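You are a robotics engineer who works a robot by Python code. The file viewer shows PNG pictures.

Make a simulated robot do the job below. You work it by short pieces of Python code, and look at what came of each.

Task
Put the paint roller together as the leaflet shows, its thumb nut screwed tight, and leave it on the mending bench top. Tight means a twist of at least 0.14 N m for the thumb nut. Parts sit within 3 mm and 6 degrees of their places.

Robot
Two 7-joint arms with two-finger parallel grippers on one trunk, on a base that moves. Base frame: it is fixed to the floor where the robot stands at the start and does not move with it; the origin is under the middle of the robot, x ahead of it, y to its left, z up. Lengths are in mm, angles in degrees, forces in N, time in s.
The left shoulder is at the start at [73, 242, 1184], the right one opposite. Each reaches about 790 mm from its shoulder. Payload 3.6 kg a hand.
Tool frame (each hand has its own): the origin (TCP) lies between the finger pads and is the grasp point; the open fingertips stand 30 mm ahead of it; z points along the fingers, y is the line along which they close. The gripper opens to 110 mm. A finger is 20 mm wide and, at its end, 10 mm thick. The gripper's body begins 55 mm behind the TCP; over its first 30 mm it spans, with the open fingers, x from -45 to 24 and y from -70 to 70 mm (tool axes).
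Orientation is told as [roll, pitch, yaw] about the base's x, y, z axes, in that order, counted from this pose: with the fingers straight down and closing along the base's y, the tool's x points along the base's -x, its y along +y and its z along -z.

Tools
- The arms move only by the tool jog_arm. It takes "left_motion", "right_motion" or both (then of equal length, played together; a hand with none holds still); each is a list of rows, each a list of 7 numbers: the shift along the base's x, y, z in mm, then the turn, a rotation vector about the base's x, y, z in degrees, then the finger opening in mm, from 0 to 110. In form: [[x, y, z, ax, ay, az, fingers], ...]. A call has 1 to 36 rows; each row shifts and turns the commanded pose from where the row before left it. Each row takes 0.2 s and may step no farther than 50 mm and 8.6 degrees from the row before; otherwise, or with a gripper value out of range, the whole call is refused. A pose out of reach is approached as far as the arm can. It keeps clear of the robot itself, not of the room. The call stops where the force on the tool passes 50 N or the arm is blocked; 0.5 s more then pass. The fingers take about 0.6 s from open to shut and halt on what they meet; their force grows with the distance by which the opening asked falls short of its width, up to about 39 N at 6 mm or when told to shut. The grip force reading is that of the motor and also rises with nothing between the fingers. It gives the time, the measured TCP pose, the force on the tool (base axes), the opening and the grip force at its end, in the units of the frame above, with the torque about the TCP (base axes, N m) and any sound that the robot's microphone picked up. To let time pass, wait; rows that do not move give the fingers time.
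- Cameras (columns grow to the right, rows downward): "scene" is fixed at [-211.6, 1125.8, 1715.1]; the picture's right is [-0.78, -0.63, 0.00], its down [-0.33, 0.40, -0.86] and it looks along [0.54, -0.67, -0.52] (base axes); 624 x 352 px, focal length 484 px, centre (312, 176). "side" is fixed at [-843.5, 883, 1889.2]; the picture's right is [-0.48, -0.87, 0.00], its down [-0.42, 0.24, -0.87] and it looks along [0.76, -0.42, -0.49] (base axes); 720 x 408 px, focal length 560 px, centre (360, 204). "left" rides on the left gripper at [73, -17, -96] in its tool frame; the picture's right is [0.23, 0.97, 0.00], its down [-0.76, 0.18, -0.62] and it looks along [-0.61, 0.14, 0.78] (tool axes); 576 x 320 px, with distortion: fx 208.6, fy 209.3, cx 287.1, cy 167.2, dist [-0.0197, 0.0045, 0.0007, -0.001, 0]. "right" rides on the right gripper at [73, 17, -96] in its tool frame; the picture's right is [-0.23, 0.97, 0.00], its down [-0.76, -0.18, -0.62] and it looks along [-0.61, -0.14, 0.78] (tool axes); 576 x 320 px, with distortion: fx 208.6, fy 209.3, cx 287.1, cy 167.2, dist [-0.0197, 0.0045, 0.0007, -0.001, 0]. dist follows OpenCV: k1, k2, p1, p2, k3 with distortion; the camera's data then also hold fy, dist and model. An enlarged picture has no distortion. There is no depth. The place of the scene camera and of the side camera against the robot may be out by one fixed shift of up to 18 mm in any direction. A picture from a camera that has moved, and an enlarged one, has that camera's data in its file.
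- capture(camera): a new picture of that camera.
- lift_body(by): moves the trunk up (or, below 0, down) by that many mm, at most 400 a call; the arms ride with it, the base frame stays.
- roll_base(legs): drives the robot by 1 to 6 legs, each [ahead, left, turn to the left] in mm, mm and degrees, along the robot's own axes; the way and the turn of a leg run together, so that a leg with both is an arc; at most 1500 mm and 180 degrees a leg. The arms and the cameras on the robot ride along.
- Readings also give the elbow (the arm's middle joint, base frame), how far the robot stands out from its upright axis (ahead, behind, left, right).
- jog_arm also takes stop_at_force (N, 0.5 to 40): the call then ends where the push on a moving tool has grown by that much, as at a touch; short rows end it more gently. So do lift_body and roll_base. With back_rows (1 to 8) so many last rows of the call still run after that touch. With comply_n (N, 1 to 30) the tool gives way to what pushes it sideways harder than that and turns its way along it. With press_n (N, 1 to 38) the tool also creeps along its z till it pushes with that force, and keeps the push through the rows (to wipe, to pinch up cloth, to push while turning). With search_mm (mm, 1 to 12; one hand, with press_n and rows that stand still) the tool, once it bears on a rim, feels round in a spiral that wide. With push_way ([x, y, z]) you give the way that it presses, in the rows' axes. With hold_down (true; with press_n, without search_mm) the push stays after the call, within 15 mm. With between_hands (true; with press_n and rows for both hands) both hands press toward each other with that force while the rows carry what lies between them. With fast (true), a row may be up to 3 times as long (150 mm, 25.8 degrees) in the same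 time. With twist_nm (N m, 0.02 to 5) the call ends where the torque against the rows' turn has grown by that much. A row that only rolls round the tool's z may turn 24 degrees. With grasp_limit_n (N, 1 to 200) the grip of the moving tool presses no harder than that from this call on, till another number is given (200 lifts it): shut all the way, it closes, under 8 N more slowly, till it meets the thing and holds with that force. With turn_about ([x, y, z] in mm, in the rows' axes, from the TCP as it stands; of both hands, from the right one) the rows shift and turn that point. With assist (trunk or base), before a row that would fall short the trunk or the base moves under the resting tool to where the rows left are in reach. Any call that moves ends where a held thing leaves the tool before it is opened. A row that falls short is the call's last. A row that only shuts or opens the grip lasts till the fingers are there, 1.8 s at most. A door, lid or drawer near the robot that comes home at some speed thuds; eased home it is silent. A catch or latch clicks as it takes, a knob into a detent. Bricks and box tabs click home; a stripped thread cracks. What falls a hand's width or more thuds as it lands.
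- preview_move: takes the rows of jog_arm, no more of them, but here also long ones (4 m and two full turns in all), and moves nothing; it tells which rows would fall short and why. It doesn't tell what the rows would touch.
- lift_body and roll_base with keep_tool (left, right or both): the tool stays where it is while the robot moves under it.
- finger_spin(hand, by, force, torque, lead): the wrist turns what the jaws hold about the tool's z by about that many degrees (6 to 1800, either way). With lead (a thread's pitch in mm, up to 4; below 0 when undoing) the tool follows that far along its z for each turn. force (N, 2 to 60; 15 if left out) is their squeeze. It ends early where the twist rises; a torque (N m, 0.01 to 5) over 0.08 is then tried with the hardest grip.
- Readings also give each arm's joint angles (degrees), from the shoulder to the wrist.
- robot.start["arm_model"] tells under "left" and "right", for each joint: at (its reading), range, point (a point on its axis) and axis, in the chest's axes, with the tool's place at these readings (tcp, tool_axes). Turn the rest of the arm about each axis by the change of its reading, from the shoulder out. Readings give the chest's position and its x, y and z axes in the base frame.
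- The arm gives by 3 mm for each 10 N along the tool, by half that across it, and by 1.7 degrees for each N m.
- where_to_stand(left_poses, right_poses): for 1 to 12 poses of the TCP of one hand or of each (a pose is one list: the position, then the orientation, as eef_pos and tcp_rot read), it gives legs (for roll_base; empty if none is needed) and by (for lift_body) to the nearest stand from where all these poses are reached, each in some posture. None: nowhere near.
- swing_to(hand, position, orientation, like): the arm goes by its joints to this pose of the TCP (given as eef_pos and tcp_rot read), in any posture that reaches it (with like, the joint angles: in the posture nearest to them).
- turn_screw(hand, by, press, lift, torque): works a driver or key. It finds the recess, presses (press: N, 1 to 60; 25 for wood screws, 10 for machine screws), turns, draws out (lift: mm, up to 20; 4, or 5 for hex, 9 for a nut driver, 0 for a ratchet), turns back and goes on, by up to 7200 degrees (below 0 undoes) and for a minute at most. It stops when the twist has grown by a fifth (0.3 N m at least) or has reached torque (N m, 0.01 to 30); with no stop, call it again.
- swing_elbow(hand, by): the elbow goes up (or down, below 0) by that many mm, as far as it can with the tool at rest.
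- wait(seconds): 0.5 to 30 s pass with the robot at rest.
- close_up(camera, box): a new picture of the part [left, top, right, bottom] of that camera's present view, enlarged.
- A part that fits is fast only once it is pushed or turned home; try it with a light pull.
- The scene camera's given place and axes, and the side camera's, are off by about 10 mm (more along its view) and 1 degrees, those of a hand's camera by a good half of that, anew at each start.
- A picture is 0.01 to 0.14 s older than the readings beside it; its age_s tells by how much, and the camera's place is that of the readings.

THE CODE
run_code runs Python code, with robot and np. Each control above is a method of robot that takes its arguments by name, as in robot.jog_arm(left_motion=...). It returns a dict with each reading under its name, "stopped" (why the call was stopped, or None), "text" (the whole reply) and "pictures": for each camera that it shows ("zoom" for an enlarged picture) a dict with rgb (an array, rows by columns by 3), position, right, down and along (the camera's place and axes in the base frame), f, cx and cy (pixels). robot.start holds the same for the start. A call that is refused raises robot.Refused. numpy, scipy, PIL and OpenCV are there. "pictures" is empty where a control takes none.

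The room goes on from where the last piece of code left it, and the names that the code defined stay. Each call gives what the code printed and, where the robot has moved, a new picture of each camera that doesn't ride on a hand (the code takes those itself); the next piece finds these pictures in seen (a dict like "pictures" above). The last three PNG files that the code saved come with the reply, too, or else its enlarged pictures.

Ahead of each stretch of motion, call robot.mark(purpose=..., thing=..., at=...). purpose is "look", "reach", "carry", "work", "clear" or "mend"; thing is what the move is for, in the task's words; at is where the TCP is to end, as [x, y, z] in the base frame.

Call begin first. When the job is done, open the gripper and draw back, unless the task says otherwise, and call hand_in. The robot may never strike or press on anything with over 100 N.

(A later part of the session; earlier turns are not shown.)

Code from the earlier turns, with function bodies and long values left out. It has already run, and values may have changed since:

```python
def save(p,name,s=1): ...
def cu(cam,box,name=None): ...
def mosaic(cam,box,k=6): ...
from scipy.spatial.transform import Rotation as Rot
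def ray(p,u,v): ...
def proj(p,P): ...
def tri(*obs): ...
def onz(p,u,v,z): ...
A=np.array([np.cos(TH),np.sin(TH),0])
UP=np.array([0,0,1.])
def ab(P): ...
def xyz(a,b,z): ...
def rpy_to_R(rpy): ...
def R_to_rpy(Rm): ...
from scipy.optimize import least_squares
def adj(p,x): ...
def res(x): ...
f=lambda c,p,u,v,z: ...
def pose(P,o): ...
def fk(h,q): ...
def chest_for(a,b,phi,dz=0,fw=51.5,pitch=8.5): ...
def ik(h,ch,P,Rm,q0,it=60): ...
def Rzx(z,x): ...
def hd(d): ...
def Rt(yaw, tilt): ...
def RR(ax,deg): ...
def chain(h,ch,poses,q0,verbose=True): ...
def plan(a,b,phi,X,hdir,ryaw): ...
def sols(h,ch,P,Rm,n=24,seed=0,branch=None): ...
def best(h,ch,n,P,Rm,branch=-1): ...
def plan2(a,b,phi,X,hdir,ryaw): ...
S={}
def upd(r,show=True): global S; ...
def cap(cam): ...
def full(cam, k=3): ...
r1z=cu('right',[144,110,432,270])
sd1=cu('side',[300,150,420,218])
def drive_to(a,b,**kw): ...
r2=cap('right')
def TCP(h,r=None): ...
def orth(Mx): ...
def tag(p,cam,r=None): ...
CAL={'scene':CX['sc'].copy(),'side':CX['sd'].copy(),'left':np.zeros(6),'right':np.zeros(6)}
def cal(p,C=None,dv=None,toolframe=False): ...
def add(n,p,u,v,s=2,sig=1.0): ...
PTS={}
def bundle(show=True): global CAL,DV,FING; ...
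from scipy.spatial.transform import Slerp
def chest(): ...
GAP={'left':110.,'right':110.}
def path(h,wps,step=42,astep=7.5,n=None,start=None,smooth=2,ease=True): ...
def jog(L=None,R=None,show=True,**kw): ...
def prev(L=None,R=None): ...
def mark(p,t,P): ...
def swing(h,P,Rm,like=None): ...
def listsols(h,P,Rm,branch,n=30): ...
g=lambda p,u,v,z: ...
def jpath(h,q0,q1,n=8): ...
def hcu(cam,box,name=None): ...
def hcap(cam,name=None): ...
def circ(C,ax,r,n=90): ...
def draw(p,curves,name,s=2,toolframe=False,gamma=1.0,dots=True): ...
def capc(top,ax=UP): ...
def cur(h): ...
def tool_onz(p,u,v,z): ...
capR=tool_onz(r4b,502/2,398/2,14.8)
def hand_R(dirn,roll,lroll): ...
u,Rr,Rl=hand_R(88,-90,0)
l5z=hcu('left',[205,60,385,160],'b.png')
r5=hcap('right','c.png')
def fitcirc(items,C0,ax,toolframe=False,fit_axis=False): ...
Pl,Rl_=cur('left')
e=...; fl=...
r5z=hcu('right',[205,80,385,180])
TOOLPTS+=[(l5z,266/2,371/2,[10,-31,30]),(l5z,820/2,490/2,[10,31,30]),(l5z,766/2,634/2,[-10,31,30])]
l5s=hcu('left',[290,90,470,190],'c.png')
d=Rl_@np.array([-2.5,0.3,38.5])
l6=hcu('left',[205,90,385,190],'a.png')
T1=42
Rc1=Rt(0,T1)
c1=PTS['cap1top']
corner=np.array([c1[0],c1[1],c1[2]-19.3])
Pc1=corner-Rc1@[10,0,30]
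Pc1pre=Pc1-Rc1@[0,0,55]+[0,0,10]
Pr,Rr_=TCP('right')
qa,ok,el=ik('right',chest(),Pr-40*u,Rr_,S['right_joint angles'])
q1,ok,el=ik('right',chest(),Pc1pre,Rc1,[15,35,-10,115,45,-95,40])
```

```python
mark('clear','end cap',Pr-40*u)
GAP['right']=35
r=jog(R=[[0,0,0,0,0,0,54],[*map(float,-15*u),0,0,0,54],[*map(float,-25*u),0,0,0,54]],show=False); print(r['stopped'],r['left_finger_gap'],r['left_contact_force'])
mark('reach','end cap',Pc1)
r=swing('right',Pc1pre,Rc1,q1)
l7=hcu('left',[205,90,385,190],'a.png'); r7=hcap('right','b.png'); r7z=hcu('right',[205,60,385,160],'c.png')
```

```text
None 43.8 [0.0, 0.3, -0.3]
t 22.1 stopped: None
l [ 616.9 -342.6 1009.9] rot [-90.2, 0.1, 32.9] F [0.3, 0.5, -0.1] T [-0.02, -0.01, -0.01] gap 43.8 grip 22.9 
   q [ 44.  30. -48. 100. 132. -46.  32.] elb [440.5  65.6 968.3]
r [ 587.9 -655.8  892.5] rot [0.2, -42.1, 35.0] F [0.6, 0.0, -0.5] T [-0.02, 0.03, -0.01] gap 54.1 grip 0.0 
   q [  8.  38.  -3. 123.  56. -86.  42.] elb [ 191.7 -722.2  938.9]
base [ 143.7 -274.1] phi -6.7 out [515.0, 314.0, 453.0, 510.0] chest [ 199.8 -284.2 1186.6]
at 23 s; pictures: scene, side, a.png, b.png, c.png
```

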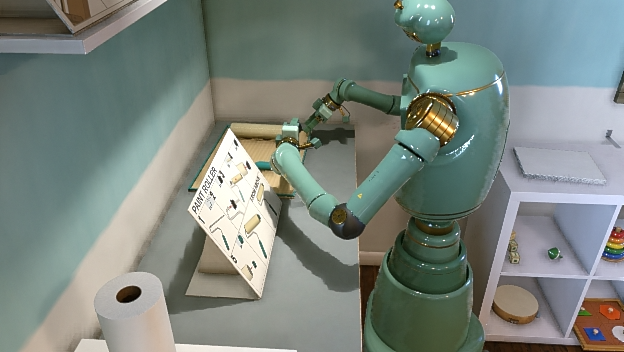

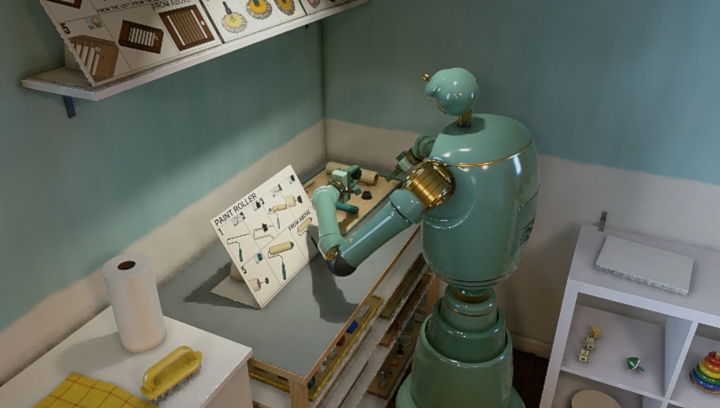

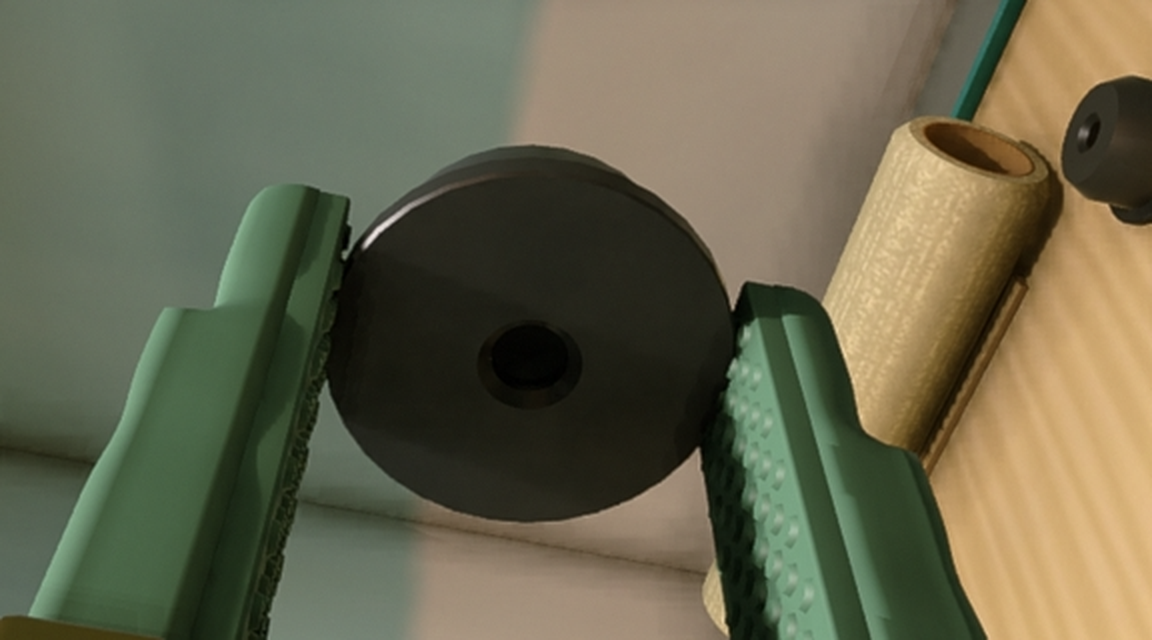

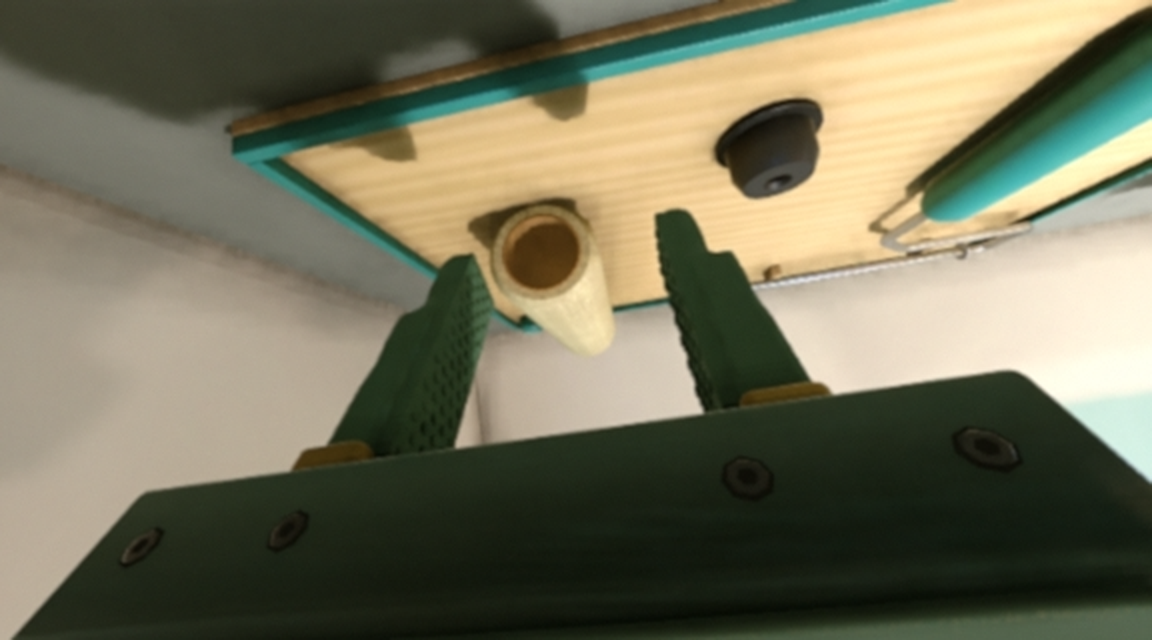

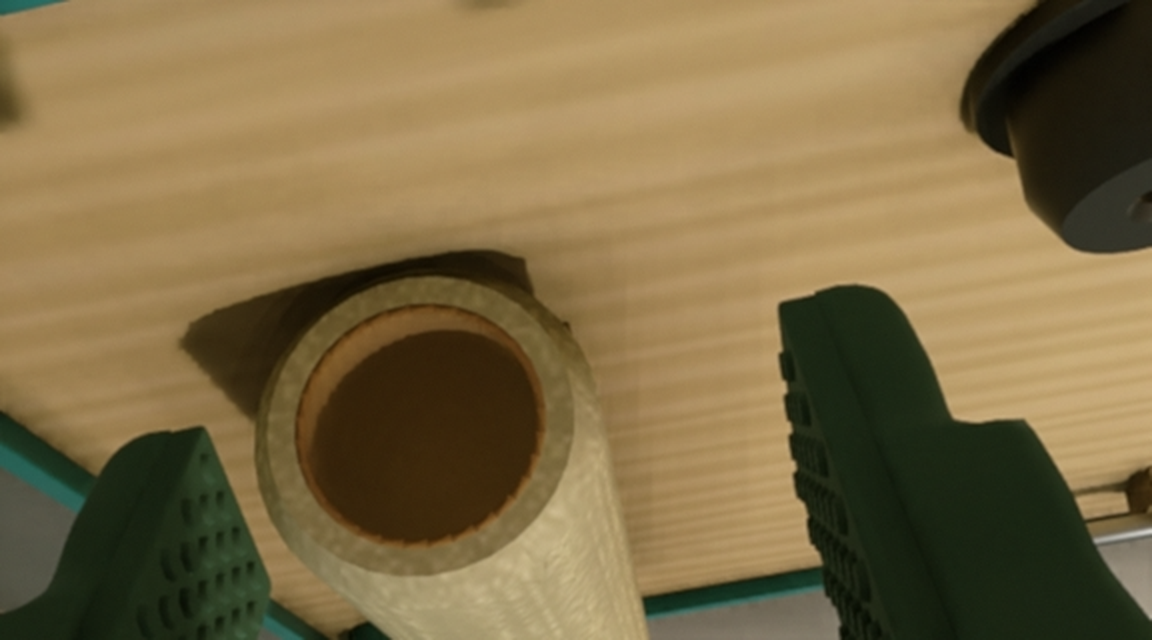

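```python
print(r['text'])
r7c=hcu('right',[310,30,454,110]); 
print('old place projects in l6 at',proj(cal(l6),PTS['cap1top'])*2,'in l7',proj(cal(l7),PTS['cap1top'])*2)
c1n=tri((cal(l7),1088/2,133/2),(cal(r7),779/2,182/2)); print(ab(c1n[0]),c1n[1],g(r7,779/2,182/2,830.8))
draw(r7c,capc(onz(cal(r7),779/2,182/2,830.8)),'a.png',gamma=0.6)
sd2=tag(cu('side',[300,150,420,218]),'side'); save(sd2,'b.png',2)
r7f=hcu('right',[360,40,576,160],'c.png')
```

```text
time: 22.1
left_eef_pos: [701.8, 73.2, 1009.9]
left_tcp_rot: [-90.2, 0.1, 32.9]
left_contact_force: [0.3, 0.5, -0.1]
left_torque: [-0.02, -0.01, -0.01]
left_finger_gap: 43.8
left_gripper_force: 22.9
left_joint angles: [43.8, 29.5, -47.7, 100.4, 132.1, -45.7, 31.8]
left_elbow: [323.2, 306.4, 968.3]
right_eef_pos: [857.7, -200.0, 892.5]
right_tcp_rot: [0.2, -42.1, 35.0]
right_contact_force: [0.6, 0.0, -0.5]
right_torque: [-0.02, 0.03, -0.01]
right_finger_gap: 54.1
right_gripper_force: 0.0
right_joint angles: [8.0, 38.5, -3.2, 123.3, 55.7, -86.4, 41.9]
right_elbow: [571.3, -481.6, 938.9]
trunk travel left (down, up): [-300.0, 463.0]
robot x, y, heading: [274.9, -142.1, 28.3]
stands out: [515.0, 314.0, 453.0, 510.0]
chest position: [326.7, -118.2, 1186.6]
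chest axes: [[0.8716, 0.4675, -0.1475], [-0.4726, 0.8813, 0.0001], [0.13, 0.0696, 0.9891]]
old place projects in l6 at [1069.59   53.64] in l7 [1068.99   52.95]
[ 637.  -579.8  849.1] [3.1, 3.1] [ 669.9 -565.4  830.8]
at 23 s; pictures: a.png, b.png, c.png
```

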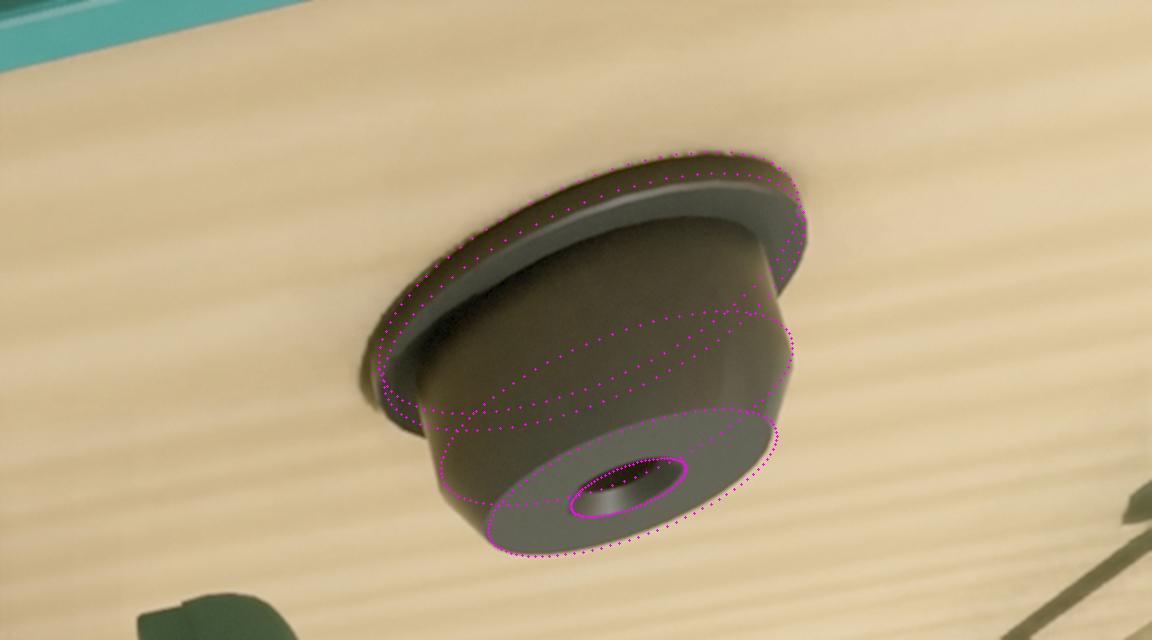

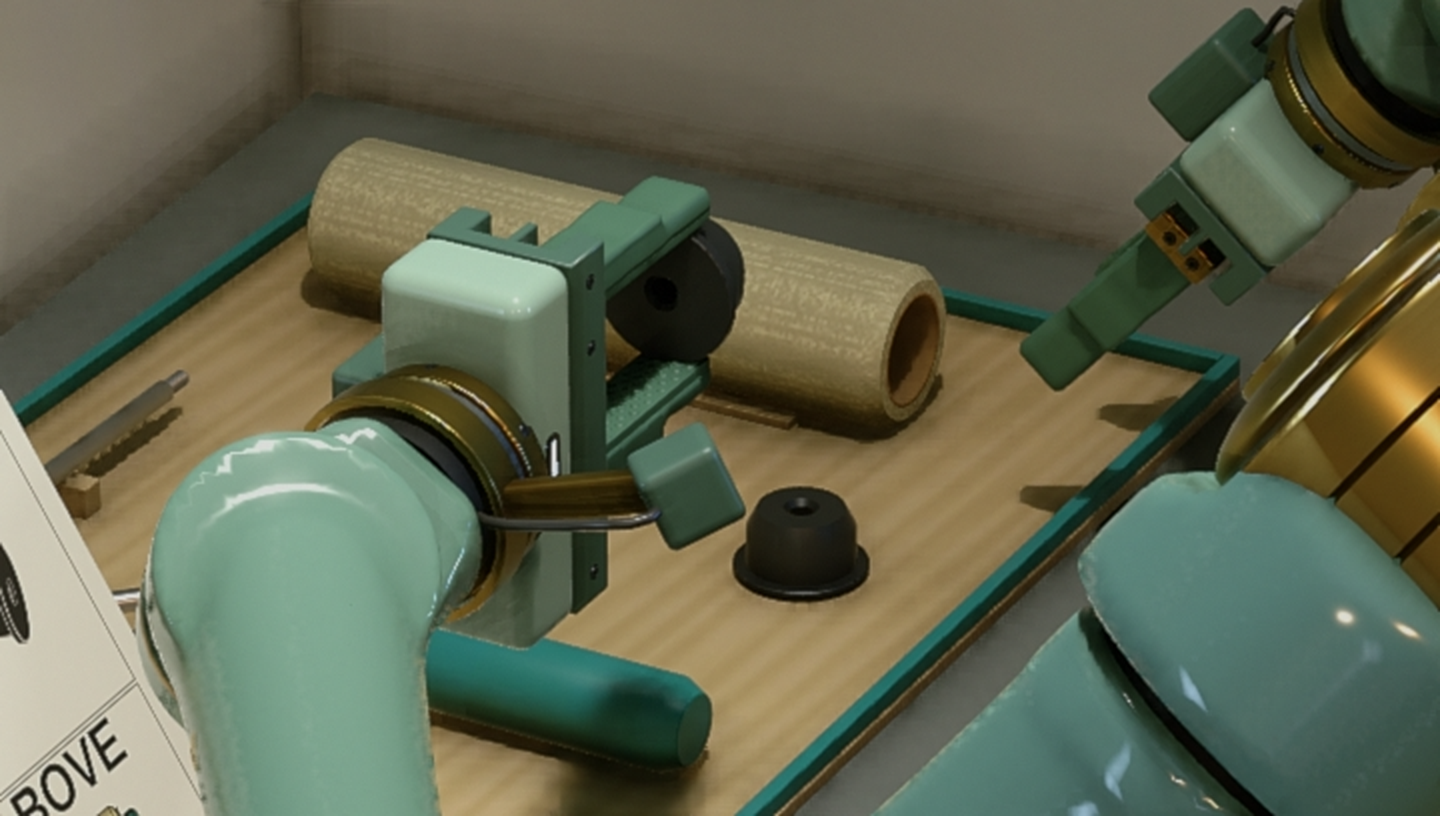

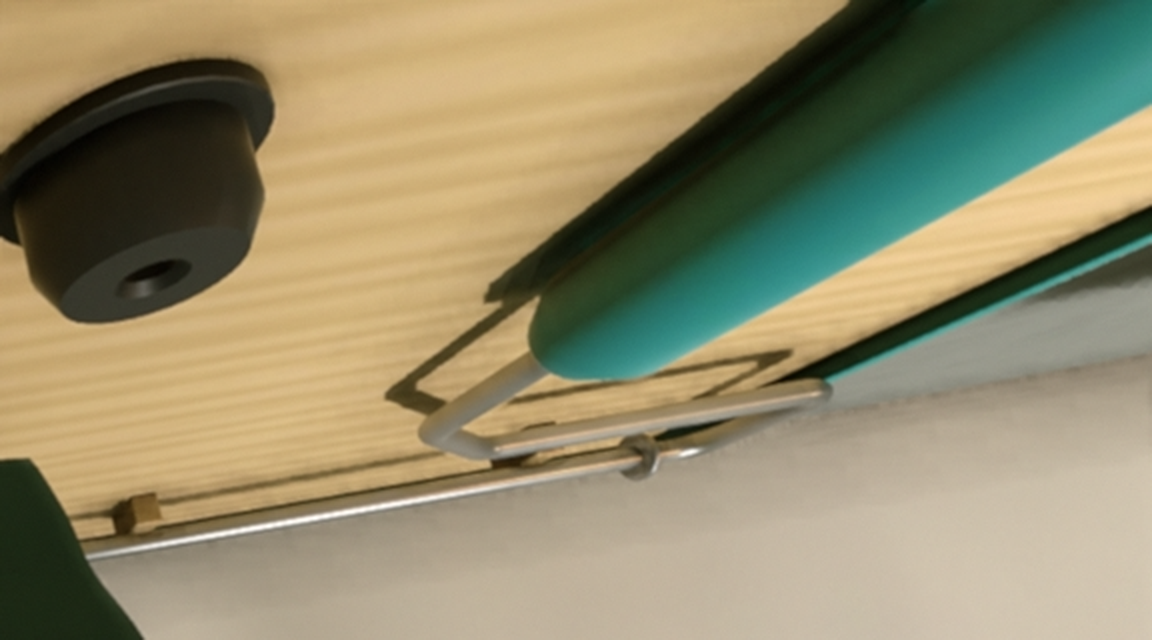

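```python
CAPP=[(0,15),(0,6),(-9,18.5),(-21,22.5),(-24,22.5)]
fl,ax_,e=fitcirc([(l7,0,22.5,[(330,360),(733,345),(530,521),(400,472),(660,480),(390,222),(540,177),(690,250)]),(l7,0,0,[(529,364)])],[0,0,20],[0,0,1],toolframe=True,fit_axis=True); print(fl,ax_,e)
Rput=Rt(-30,0); park=xyz(500,-435,803)
Pput=park-Rput@(fl+[0,0,24])
GAP['left']=0
w=[(xyz(540,-400,935),Slerp([0,1],Rot.from_matrix([TCP('left')[1],Rput]))(0.75).as_matrix()),(Pput+[0,0,45],Rput),(Pput+[0,0,8],Rput)]
rows=path('left',w); prev(L=rows); chain('left',chest(),[(str(i),)+x for i,x in enumerate(w)],S['left_joint angles'])
mark('carry','end cap',Pput)
r=jog(L=rows,show=False); print(r['stopped'])
r=jog(L=[[0,0,-4,0,0,0,0]]*4,stop_at_force=3)
l8=hcu('left',[205,90,385,190],'a.png')
```

```text
[-1.93  0.12 21.65] [0.01 0.05 1.  ] [-0.3 -0.8 -1.2  0.8  1.   0.2 -0.2  0.5  0.1 -0.1]
every row is in reach
l 0        True 0 [ 88.  13. -92. 102. 104. -77.  92.] elbow [ 555.  -40. 1127.]
l 1        True 0 [  93.   -8. -104.   88.  113.  -92.  102.] elbow [ 539. -155. 1150.]
l 2        True 0 [  89.   -9. -106.   85.  108.  -89.  100.] elbow [ 534. -158. 1125.]
None
t 27.8 stopped: stopped in row 4 (left hand): the force on the tool changed by as much as was asked; the commanded pose now lies on the row's line, as far along as the tool got
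l [ 499.5 -433.4  843.6] rot [0.2, -0.1, 5.0] F [0.8, 0.1, 1.9] T [0.05, 0.02, 0.02] gap 43.8 grip 22.9 
   q [  86.   -9. -106.   84.  106.  -90.   99.] elb [ 530.7 -156.7 1112. ]
r [ 588.  -655.8  892.6] rot [0.1, -42.1, 35.1] F [0.2, 0.4, 0.8] T [-0.01, -0.01, 0.0] gap 54.1 grip 0.1 
   q [  8.  38.  -3. 123.  56. -86.  42.] elb [ 191.7 -722.2  938.9]
base [ 143.7 -274.1] phi -6.7 out [515.0, 314.0, 303.0, 510.0] chest [ 199.7 -284.2 1186.6]
left joints allow a turn about the tool's z of: [270.0, -90.0]
stopped in row 4 (left hand): the force on the tool changed by as much as was asked; the commanded pose now lies on the row's line, as far along as the tool got
at 28 s; pictures: scene, side, a.png
```

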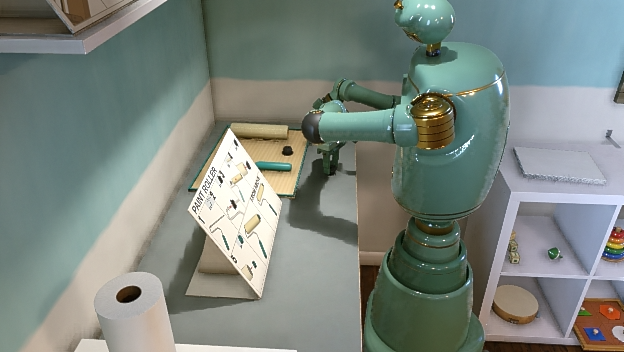

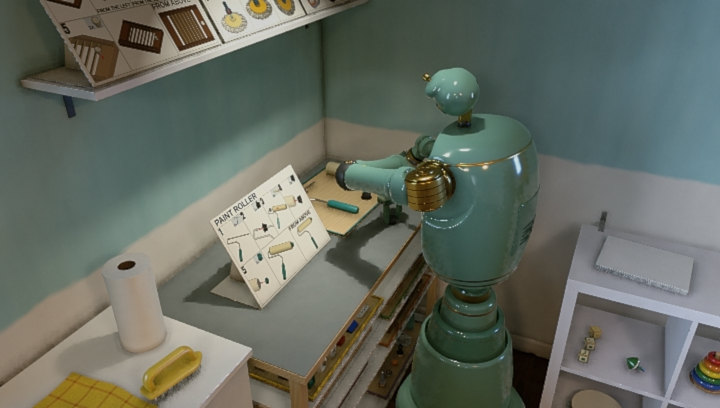

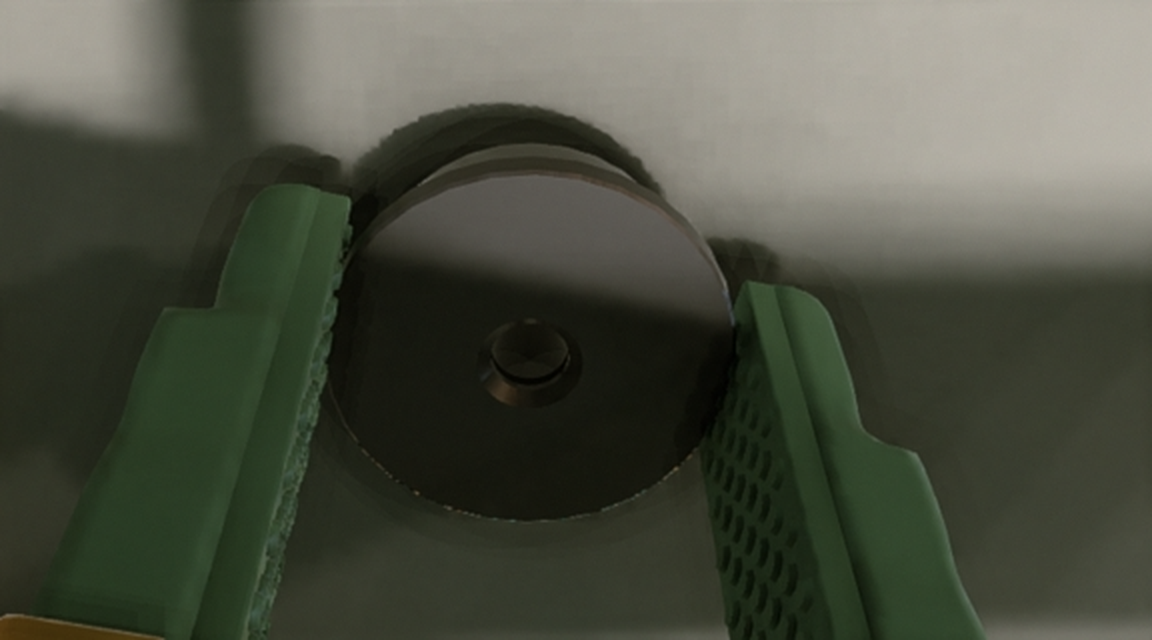

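```python
Pl,Rl_=cur('left'); park=Pl+Rl_@fl; print('parked flange centre',ab(park))
Rh0=Rt(-2.3,35); Ph=xyz(740,-433.5,809.5)-Rh0@[10,0,30]; Phpre=Ph+[0,0,50]-10*A
GAP['left']=60
w=[(Pl+[0,0,35],None,60),(xyz(600,-430,905),Rt(-15,18),60),(Phpre,Rh0,56)]
rows=path('left',w); prev(L=rows+path('left',[(Ph,Rh0)],start=(Phpre,Rh0)))
mark('clear','end cap',Pl+[0,0,35])
r=jog(L=[[0,0,0,0,0,0,60]],show=False)
mark('reach','frame',Ph)
r=jog(L=rows)
l9=hcap('left','a.png'); l9z=hcu('left',[190,40,424,170],'b.png'); r9=hcap('right','c.png')
```

```text
parked flange centre [ 501.1 -434.9  822.5]
every row is in reach
t 31.2 stopped: None
l [ 719.5 -431.3  889.3] rot [0.3, -35.0, 32.5] F [-0.8, -1.1, -0.6] T [0.0, -0.02, -0.02] gap 55.7 grip 0.0 
   q [  91.  -10. -108.   62.   77.  -81.  113.] elb [ 532.9 -161.4 1132.4]
r [ 588.1 -656.   892.7] rot [0.1, -42.1, 35.1] F [-0.2, -0.1, -1.2] T [-0.01, -0.01, 0.0] gap 54.1 grip 0.2 
   q [  8.  38.  -3. 123.  56. -86.  42.] elb [ 191.7 -722.2  938.9]
base [ 143.7 -274.1] phi -6.7 out [616.0, 314.0, 303.0, 510.0] chest [ 199.8 -284.4 1186.6]
left joints allow a turn about the tool's z of: [280.0, -60.0]
at 31 s; pictures: scene, side, a.png, b.png, c.png
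```

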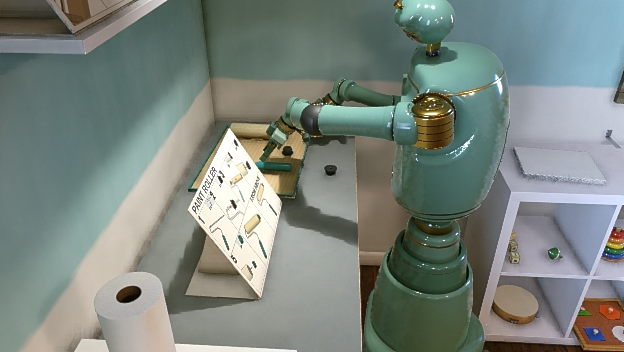

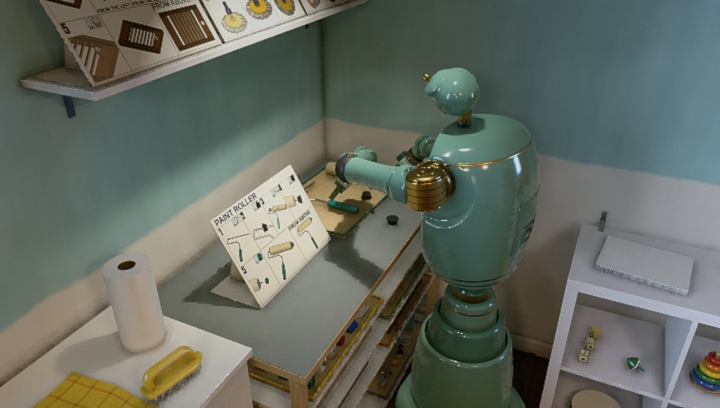

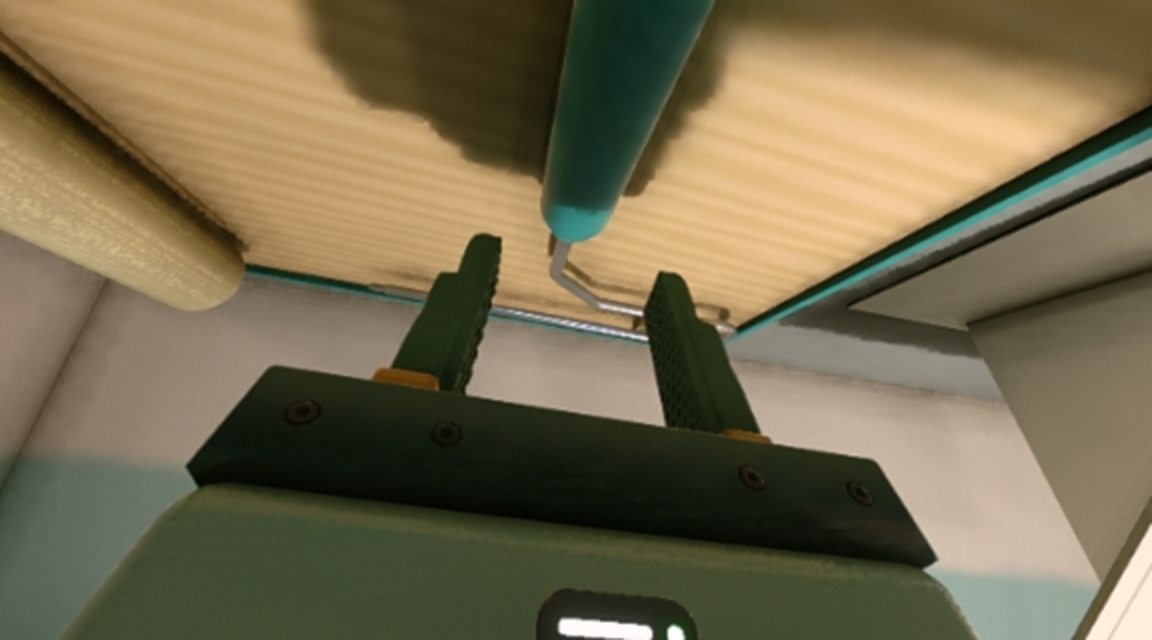

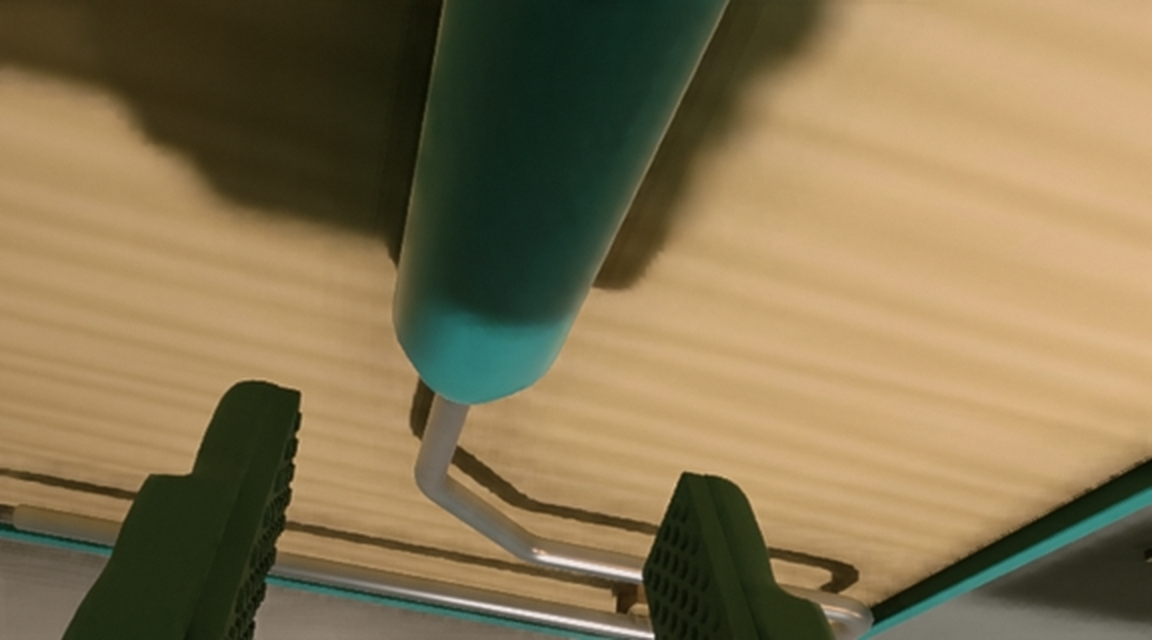

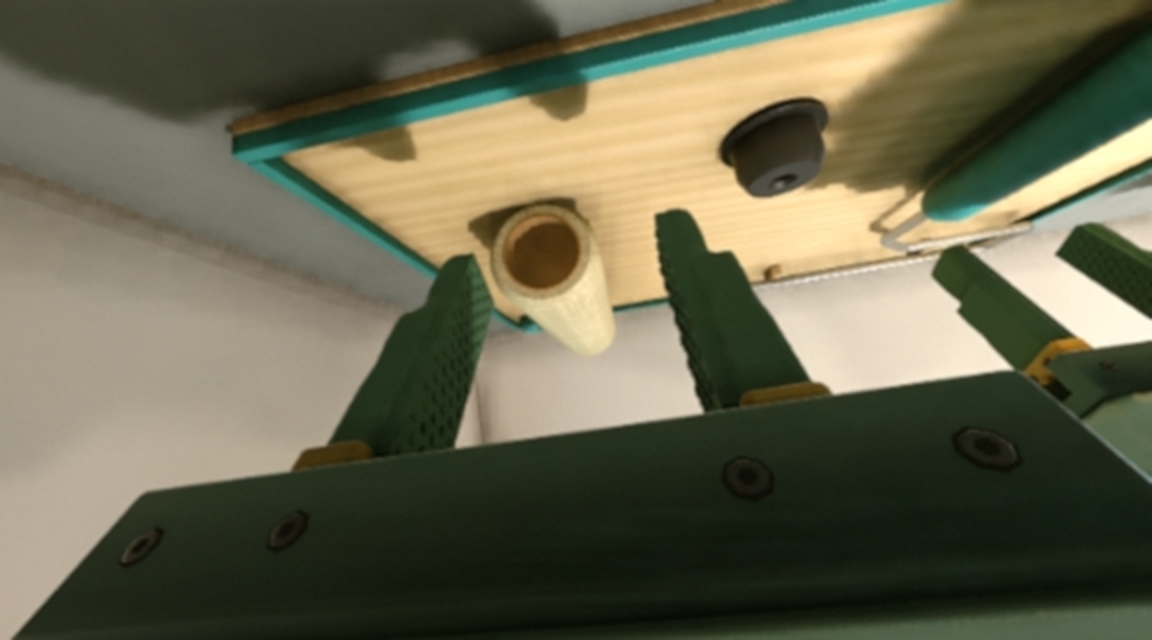

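```python
l9t=hcu('left',[150,115,258,175]); l9u=hcu('left',[290,130,398,190]); l9n=hcu('left',[60,105,168,165])
T=lambda *o: (lambda t:(ab(t[0]),t[1]))(tri(*[(cal(p),u/2,v/2) for p,u,v in o]))
print('bend1',T((l9z,428,478),(r7f,432,432),(r1z,543,399),(r2,683,376),(sd1,185,590)))
print('bend2',T((l9z,535,553),(r7f,490,448),(r2,715,391)))
print('corner1',T((r7f,822,392),(r2,804,379),(l9z,858,612)))
print('washer',T((r7f,640,457),(r5,1122,383)))
print('tip',T((sd2,184,377),(l9,369,287)))
print('hfront',T((r2,678,345),(r1z,512,348),(sd1,338,636)))
draw(l9z,[circ(xyz(641,-429.4,822.3)+t*hd(-2.3),hd(-2.3),15.5) for t in (60,90,115)]+[circ(xyz(641,-429.4,822.3)+128*hd(-2.3),hd(-2.3),11)],'a.png')
save(l9t,'b.png',2); save(l9u,'c.png',2)
```

```text
bend1 (array([ 827.8, -438.1,  822. ]), [0.7, 2.2, 0.9, 3.5, 2.5])
bend2 (array([ 857.6, -406. ,  825. ]), [0.7, 0.2, 0.6])
corner1 (array([ 871.2, -302.9,  822.8]), [1.6, 2.2, 2.4])
washer (array([ 915.1, -323.7,  824.3]), [0.4, 0.4])
tip (array([ 910.8, -575.5,  821.4]), [0.8, 0.8])
hfront (array([ 772.5, -435.8,  822.4]), [0.9, 1.8, 1.7])
at 31 s; pictures: a.png, b.png, c.png
```

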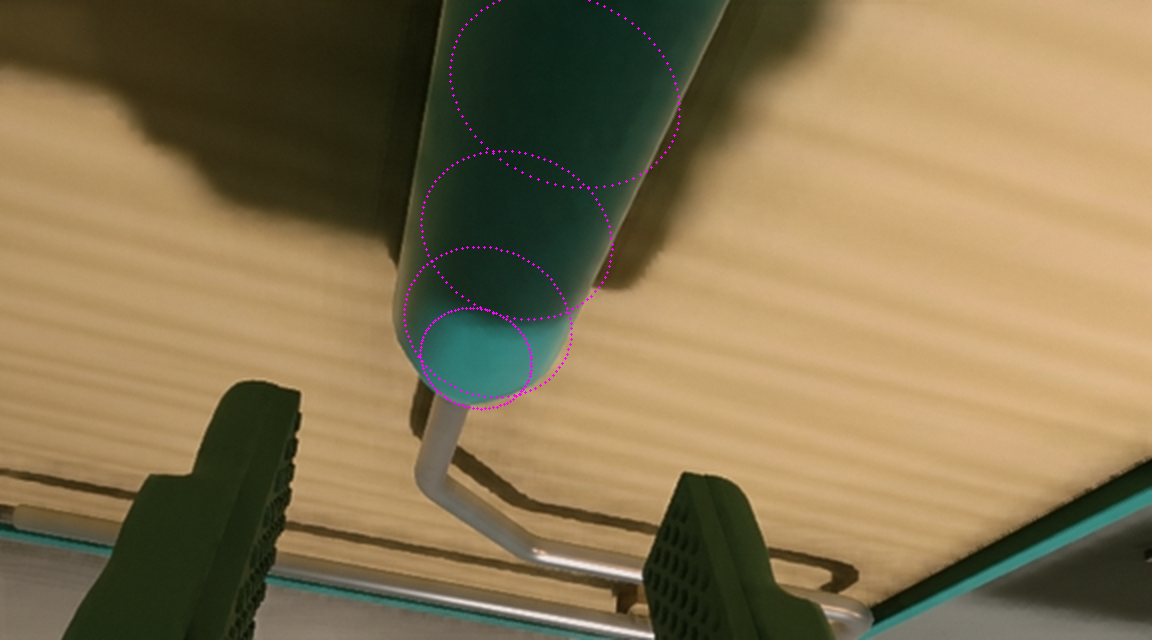

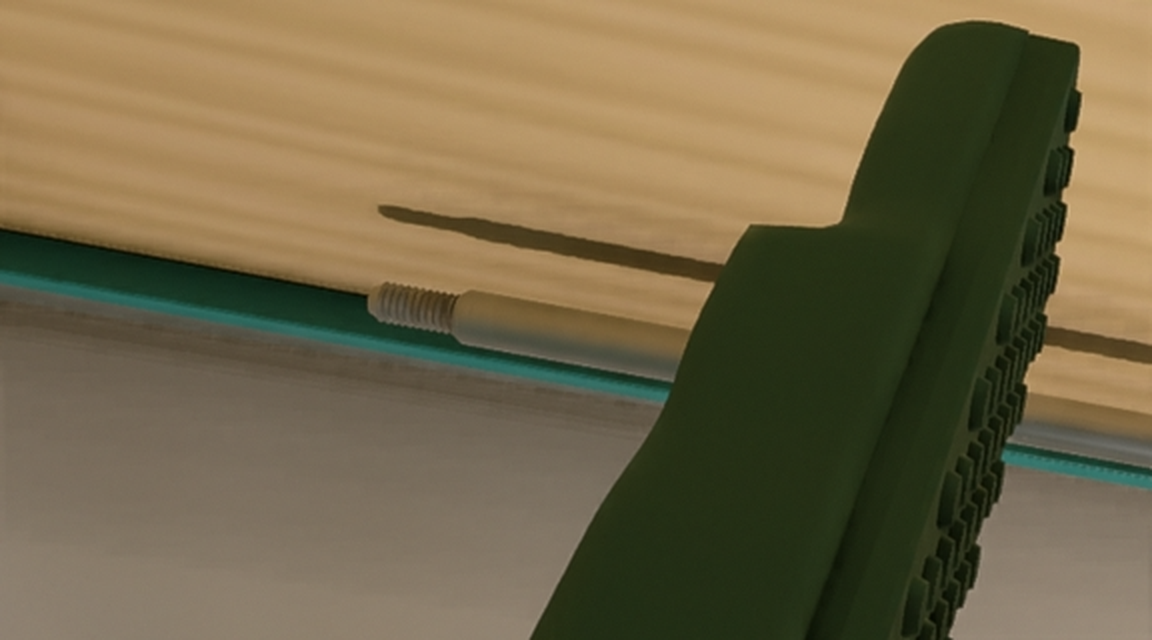

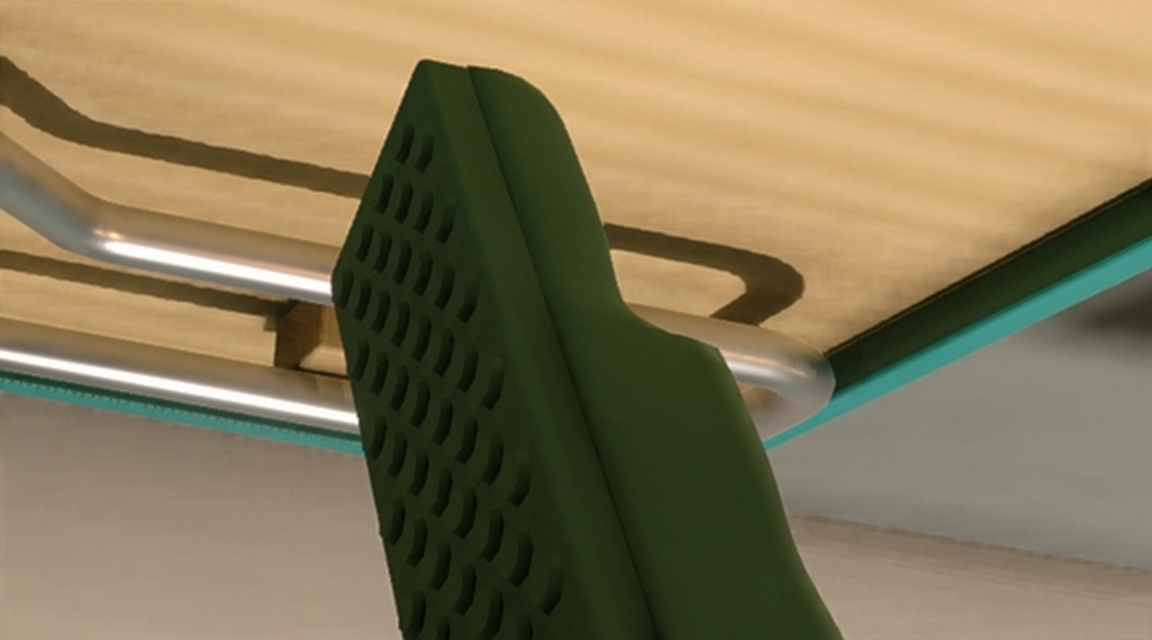

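```python
st0=cur('left'); print(ab(st0[0]))
Rh0=Rt(-2.4,35); Ph=xyz(740,-434.6,809.5)-Rh0@[10,0,30]
mark('reach','frame',Ph)
r=jog(L=path('left',[(Ph+[0,0,7],Rh0,50)],start=st0,step=25),show=False)
r=jog(L=[[0,0,-7,0,0,0,50]],stop_at_force=5)
if r['stopped'] is None:
    r=jog(L=[[0,0,0,0,0,0,0]],grasp_limit_n=200)
    l10=hcap('left','a.png'); r10=hcu('right',[360,40,576,160],'c.png'); l10t=hcu('left',[130,130,274,210],'b.png')
    Lgrasp=cur('left')
```

```text
[ 719.1 -431.9  888.9]
t 33.2 stopped: None
l [ 730.9 -433.6  842. ] rot [0.1, -35.0, 32.6] F [-0.1, 0.6, -0.6] T [0.02, -0.03, -0.02] gap 50.1 grip 0.0 
   q [  84.  -14. -109.   50.   72.  -73.  107.] elb [ 515.1 -181.4 1100.5]
r [ 588.1 -656.   892.5] rot [0.1, -42.1, 35.1] F [0.0, 0.3, 0.2] T [-0.03, 0.04, 0.03] gap 54.1 grip 0.1 
   q [  8.  38.  -3. 123.  56. -86.  42.] elb [ 191.7 -722.2  938.9]
base [ 143.7 -274.1] phi -6.7 out [628.0, 314.0, 306.0, 510.0] chest [ 199.9 -284.4 1186.5]
left joints allow a turn about the tool's z of: [280.0, -70.0]
t 33.8 stopped: None
l [ 731.2 -433.8  842.2] rot [0.1, -35.0, 32.6] F [-1.0, 0.5, 3.2] T [-0.01, 0.09, 0.01] gap 31.2 grip 39.1 
   q [  84.  -14. -109.   49.   72.  -73.  107.] elb [ 515.3 -183.3 1100.5]
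r [ 588.  -655.8  892.6] rot [0.1, -42.1, 35.1] F [0.2, 0.5, -0.4] T [-0.01, -0.02, 0.02] gap 54.1 grip 0.0 
   q [  8.  38.  -3. 123.  56. -86.  42.] elb [ 191.7 -722.2  938.9]
base [ 143.7 -274.1] phi -6.7 out [628.0, 314.0, 306.0, 510.0] chest [ 199.7 -284.2 1186.6]
left joints allow a turn about the tool's z of: [280.0, -70.0]
at 34 s; pictures: scene, side, a.png, c.png, b.png
```

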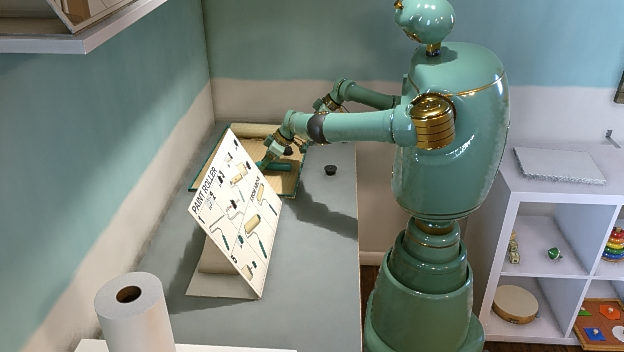

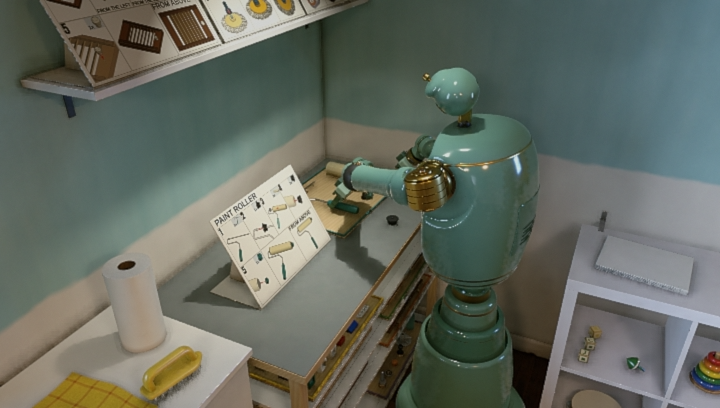

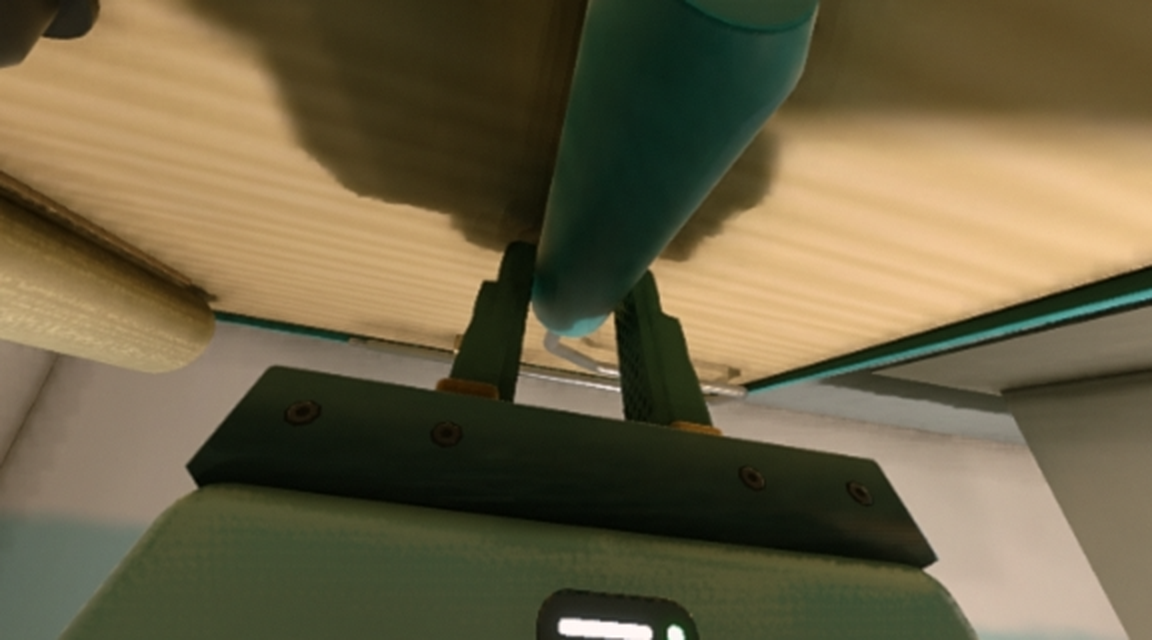

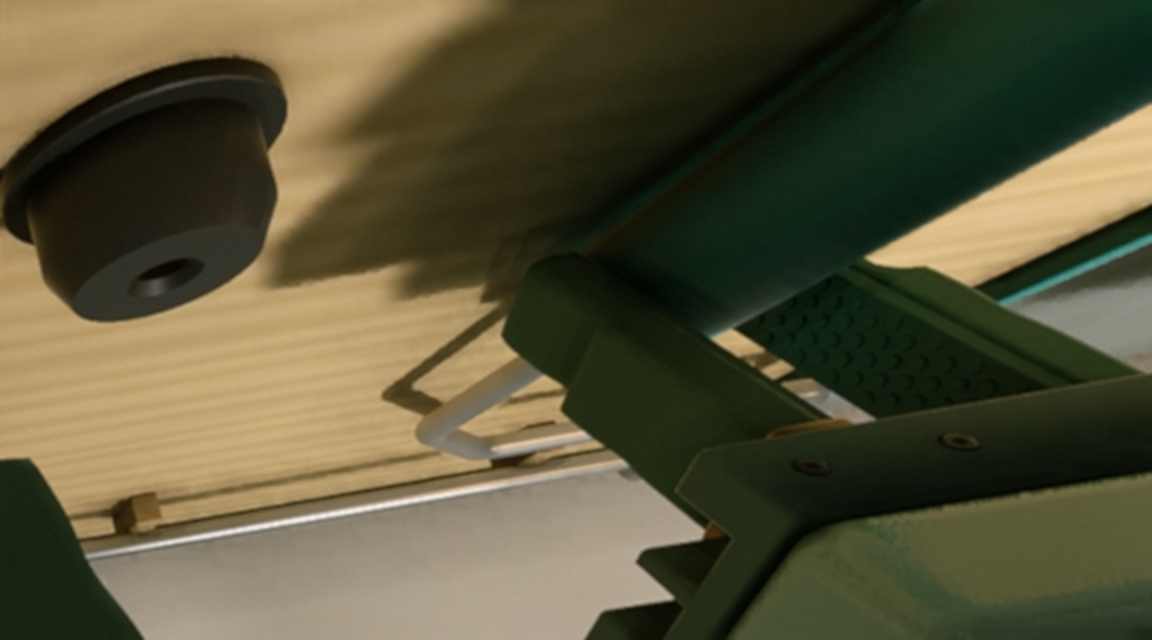

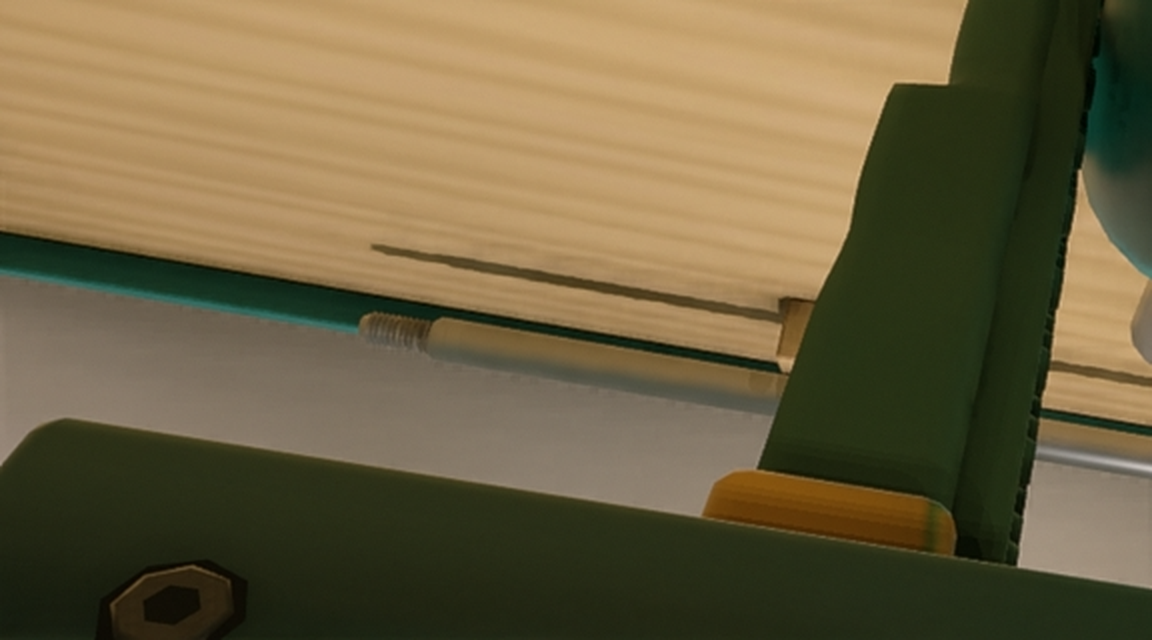

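```python
Pl,Rl_=Lgrasp
print('tip',T((sd2,184,377),(l9t,368,300),(l10t,360,328)))
hh=hd(-2.4); dd=hd(-92.4); O=xyz(772,-435.5,822.5)
F={'tip':O+143*hh+134.5*dd,'washer':O+143*hh-117*dd,'U':O+120*hh-144*dd,'hend':O-132*hh}
FT={k:Rl_.T@(v-Pl) for k,v in F.items()}; dT=Rl_.T@dd; hT=Rl_.T@hh; print(FT,dT,hT)
hdir=-20; X=xyz(700,-350,0)
Rhold=np.c_[hd(hdir),UP,np.cross(hd(hdir),UP)]@np.c_[hT,dT,np.cross(hT,dT)].T
Phold=X-Rhold@FT['tip']; Phold[2]=805-(Rhold@FT['U'])[2]
print(ab(Phold),ab(Phold+Rhold@FT['tip']),ab(Phold+Rhold@FT['hend']))
SL=Slerp([0,1],Rot.from_matrix([Rl_,Rhold]))
w=[(Pl+[0,0,35],Rl_)]
for t,zz in ((0.3,935),(0.6,975),(0.85,985)):
    P_=Pl+(Phold-Pl)*t**1.3; P_[2]=zz; w.append((P_,SL(t).as_matrix()))
w.append((Phold+[0,0,14],Rhold))
for P_,R_ in w: print('U',ab(P_+R_@FT['U']),'tip',ab(P_+R_@FT['tip']),'hend',ab(P_+R_@FT['hend']))
rows=path('left',w,step=30,astep=6); print(len(rows)); prev(L=rows); chain('left',chest(),[(str(i),)+x for i,x in enumerate(w)],S['left_joint angles'])
```

```text
tip (array([ 910.6, -575.6,  821.5]), [0.9, 0.7, 0.8])
{'tip': array([-139.6 , -134.13,  120.92]), 'washer': array([-139.7 ,  117.37,  121.37]), 'U': array([-120.86,  144.4 ,  108.23]), 'hend': array([ 85.68,   0.74, -36.49])} [ 0. -1. -0.] [-0.82 -0.    0.57]
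[ 533.8 -269.   949.6] [ 700.  -350.  1083.5] [ 441.6 -255.9  949. ]
U [ 897.9 -296.7  857.5] tip [ 909.2 -575.9  857.5] hend [ 640.1 -430.   857.5]
U [ 860.2 -300.6  844. ] tip [ 857.9 -550.6  968.7] hend [ 597.7 -396.2  922.4]
U [ 794.1 -316.5  837.1] tip [ 792.6 -484.1 1060.7] hend [ 536.8 -343.2  968.8]
U [ 724.7 -333.9  834.8] tip [ 735.1 -405.1 1104.9] hend [ 478.8 -290.5  982.8]
U [ 678.4 -342.1  819. ] tip [ 700.  -350.  1097.5] hend [ 441.6 -255.9  963. ]
18
every row is in reach
l 0        True 0 [  88.  -12. -108.   56.   75.  -78.  110.] elbow [ 528. -172. 1123.]
l 1        True 0 [  93.   13. -102.   93.   64.  -61.  123.] elbow [ 558.  -39. 1148.]
l 2        True 0 [ 83.  36. -94. 117.  44. -40. 129.] elbow [ 524.   82. 1110.]
l 3        True 0 [ 60.  51. -80. 127.  20. -15. 131.] elbow [ 446.  156. 1052.]
l 4        True 0 [ 34.  55. -65. 126.   6.   7. 126.] elbow [ 375.  179. 1007.]
at 34 s; pictures: scene, side
```

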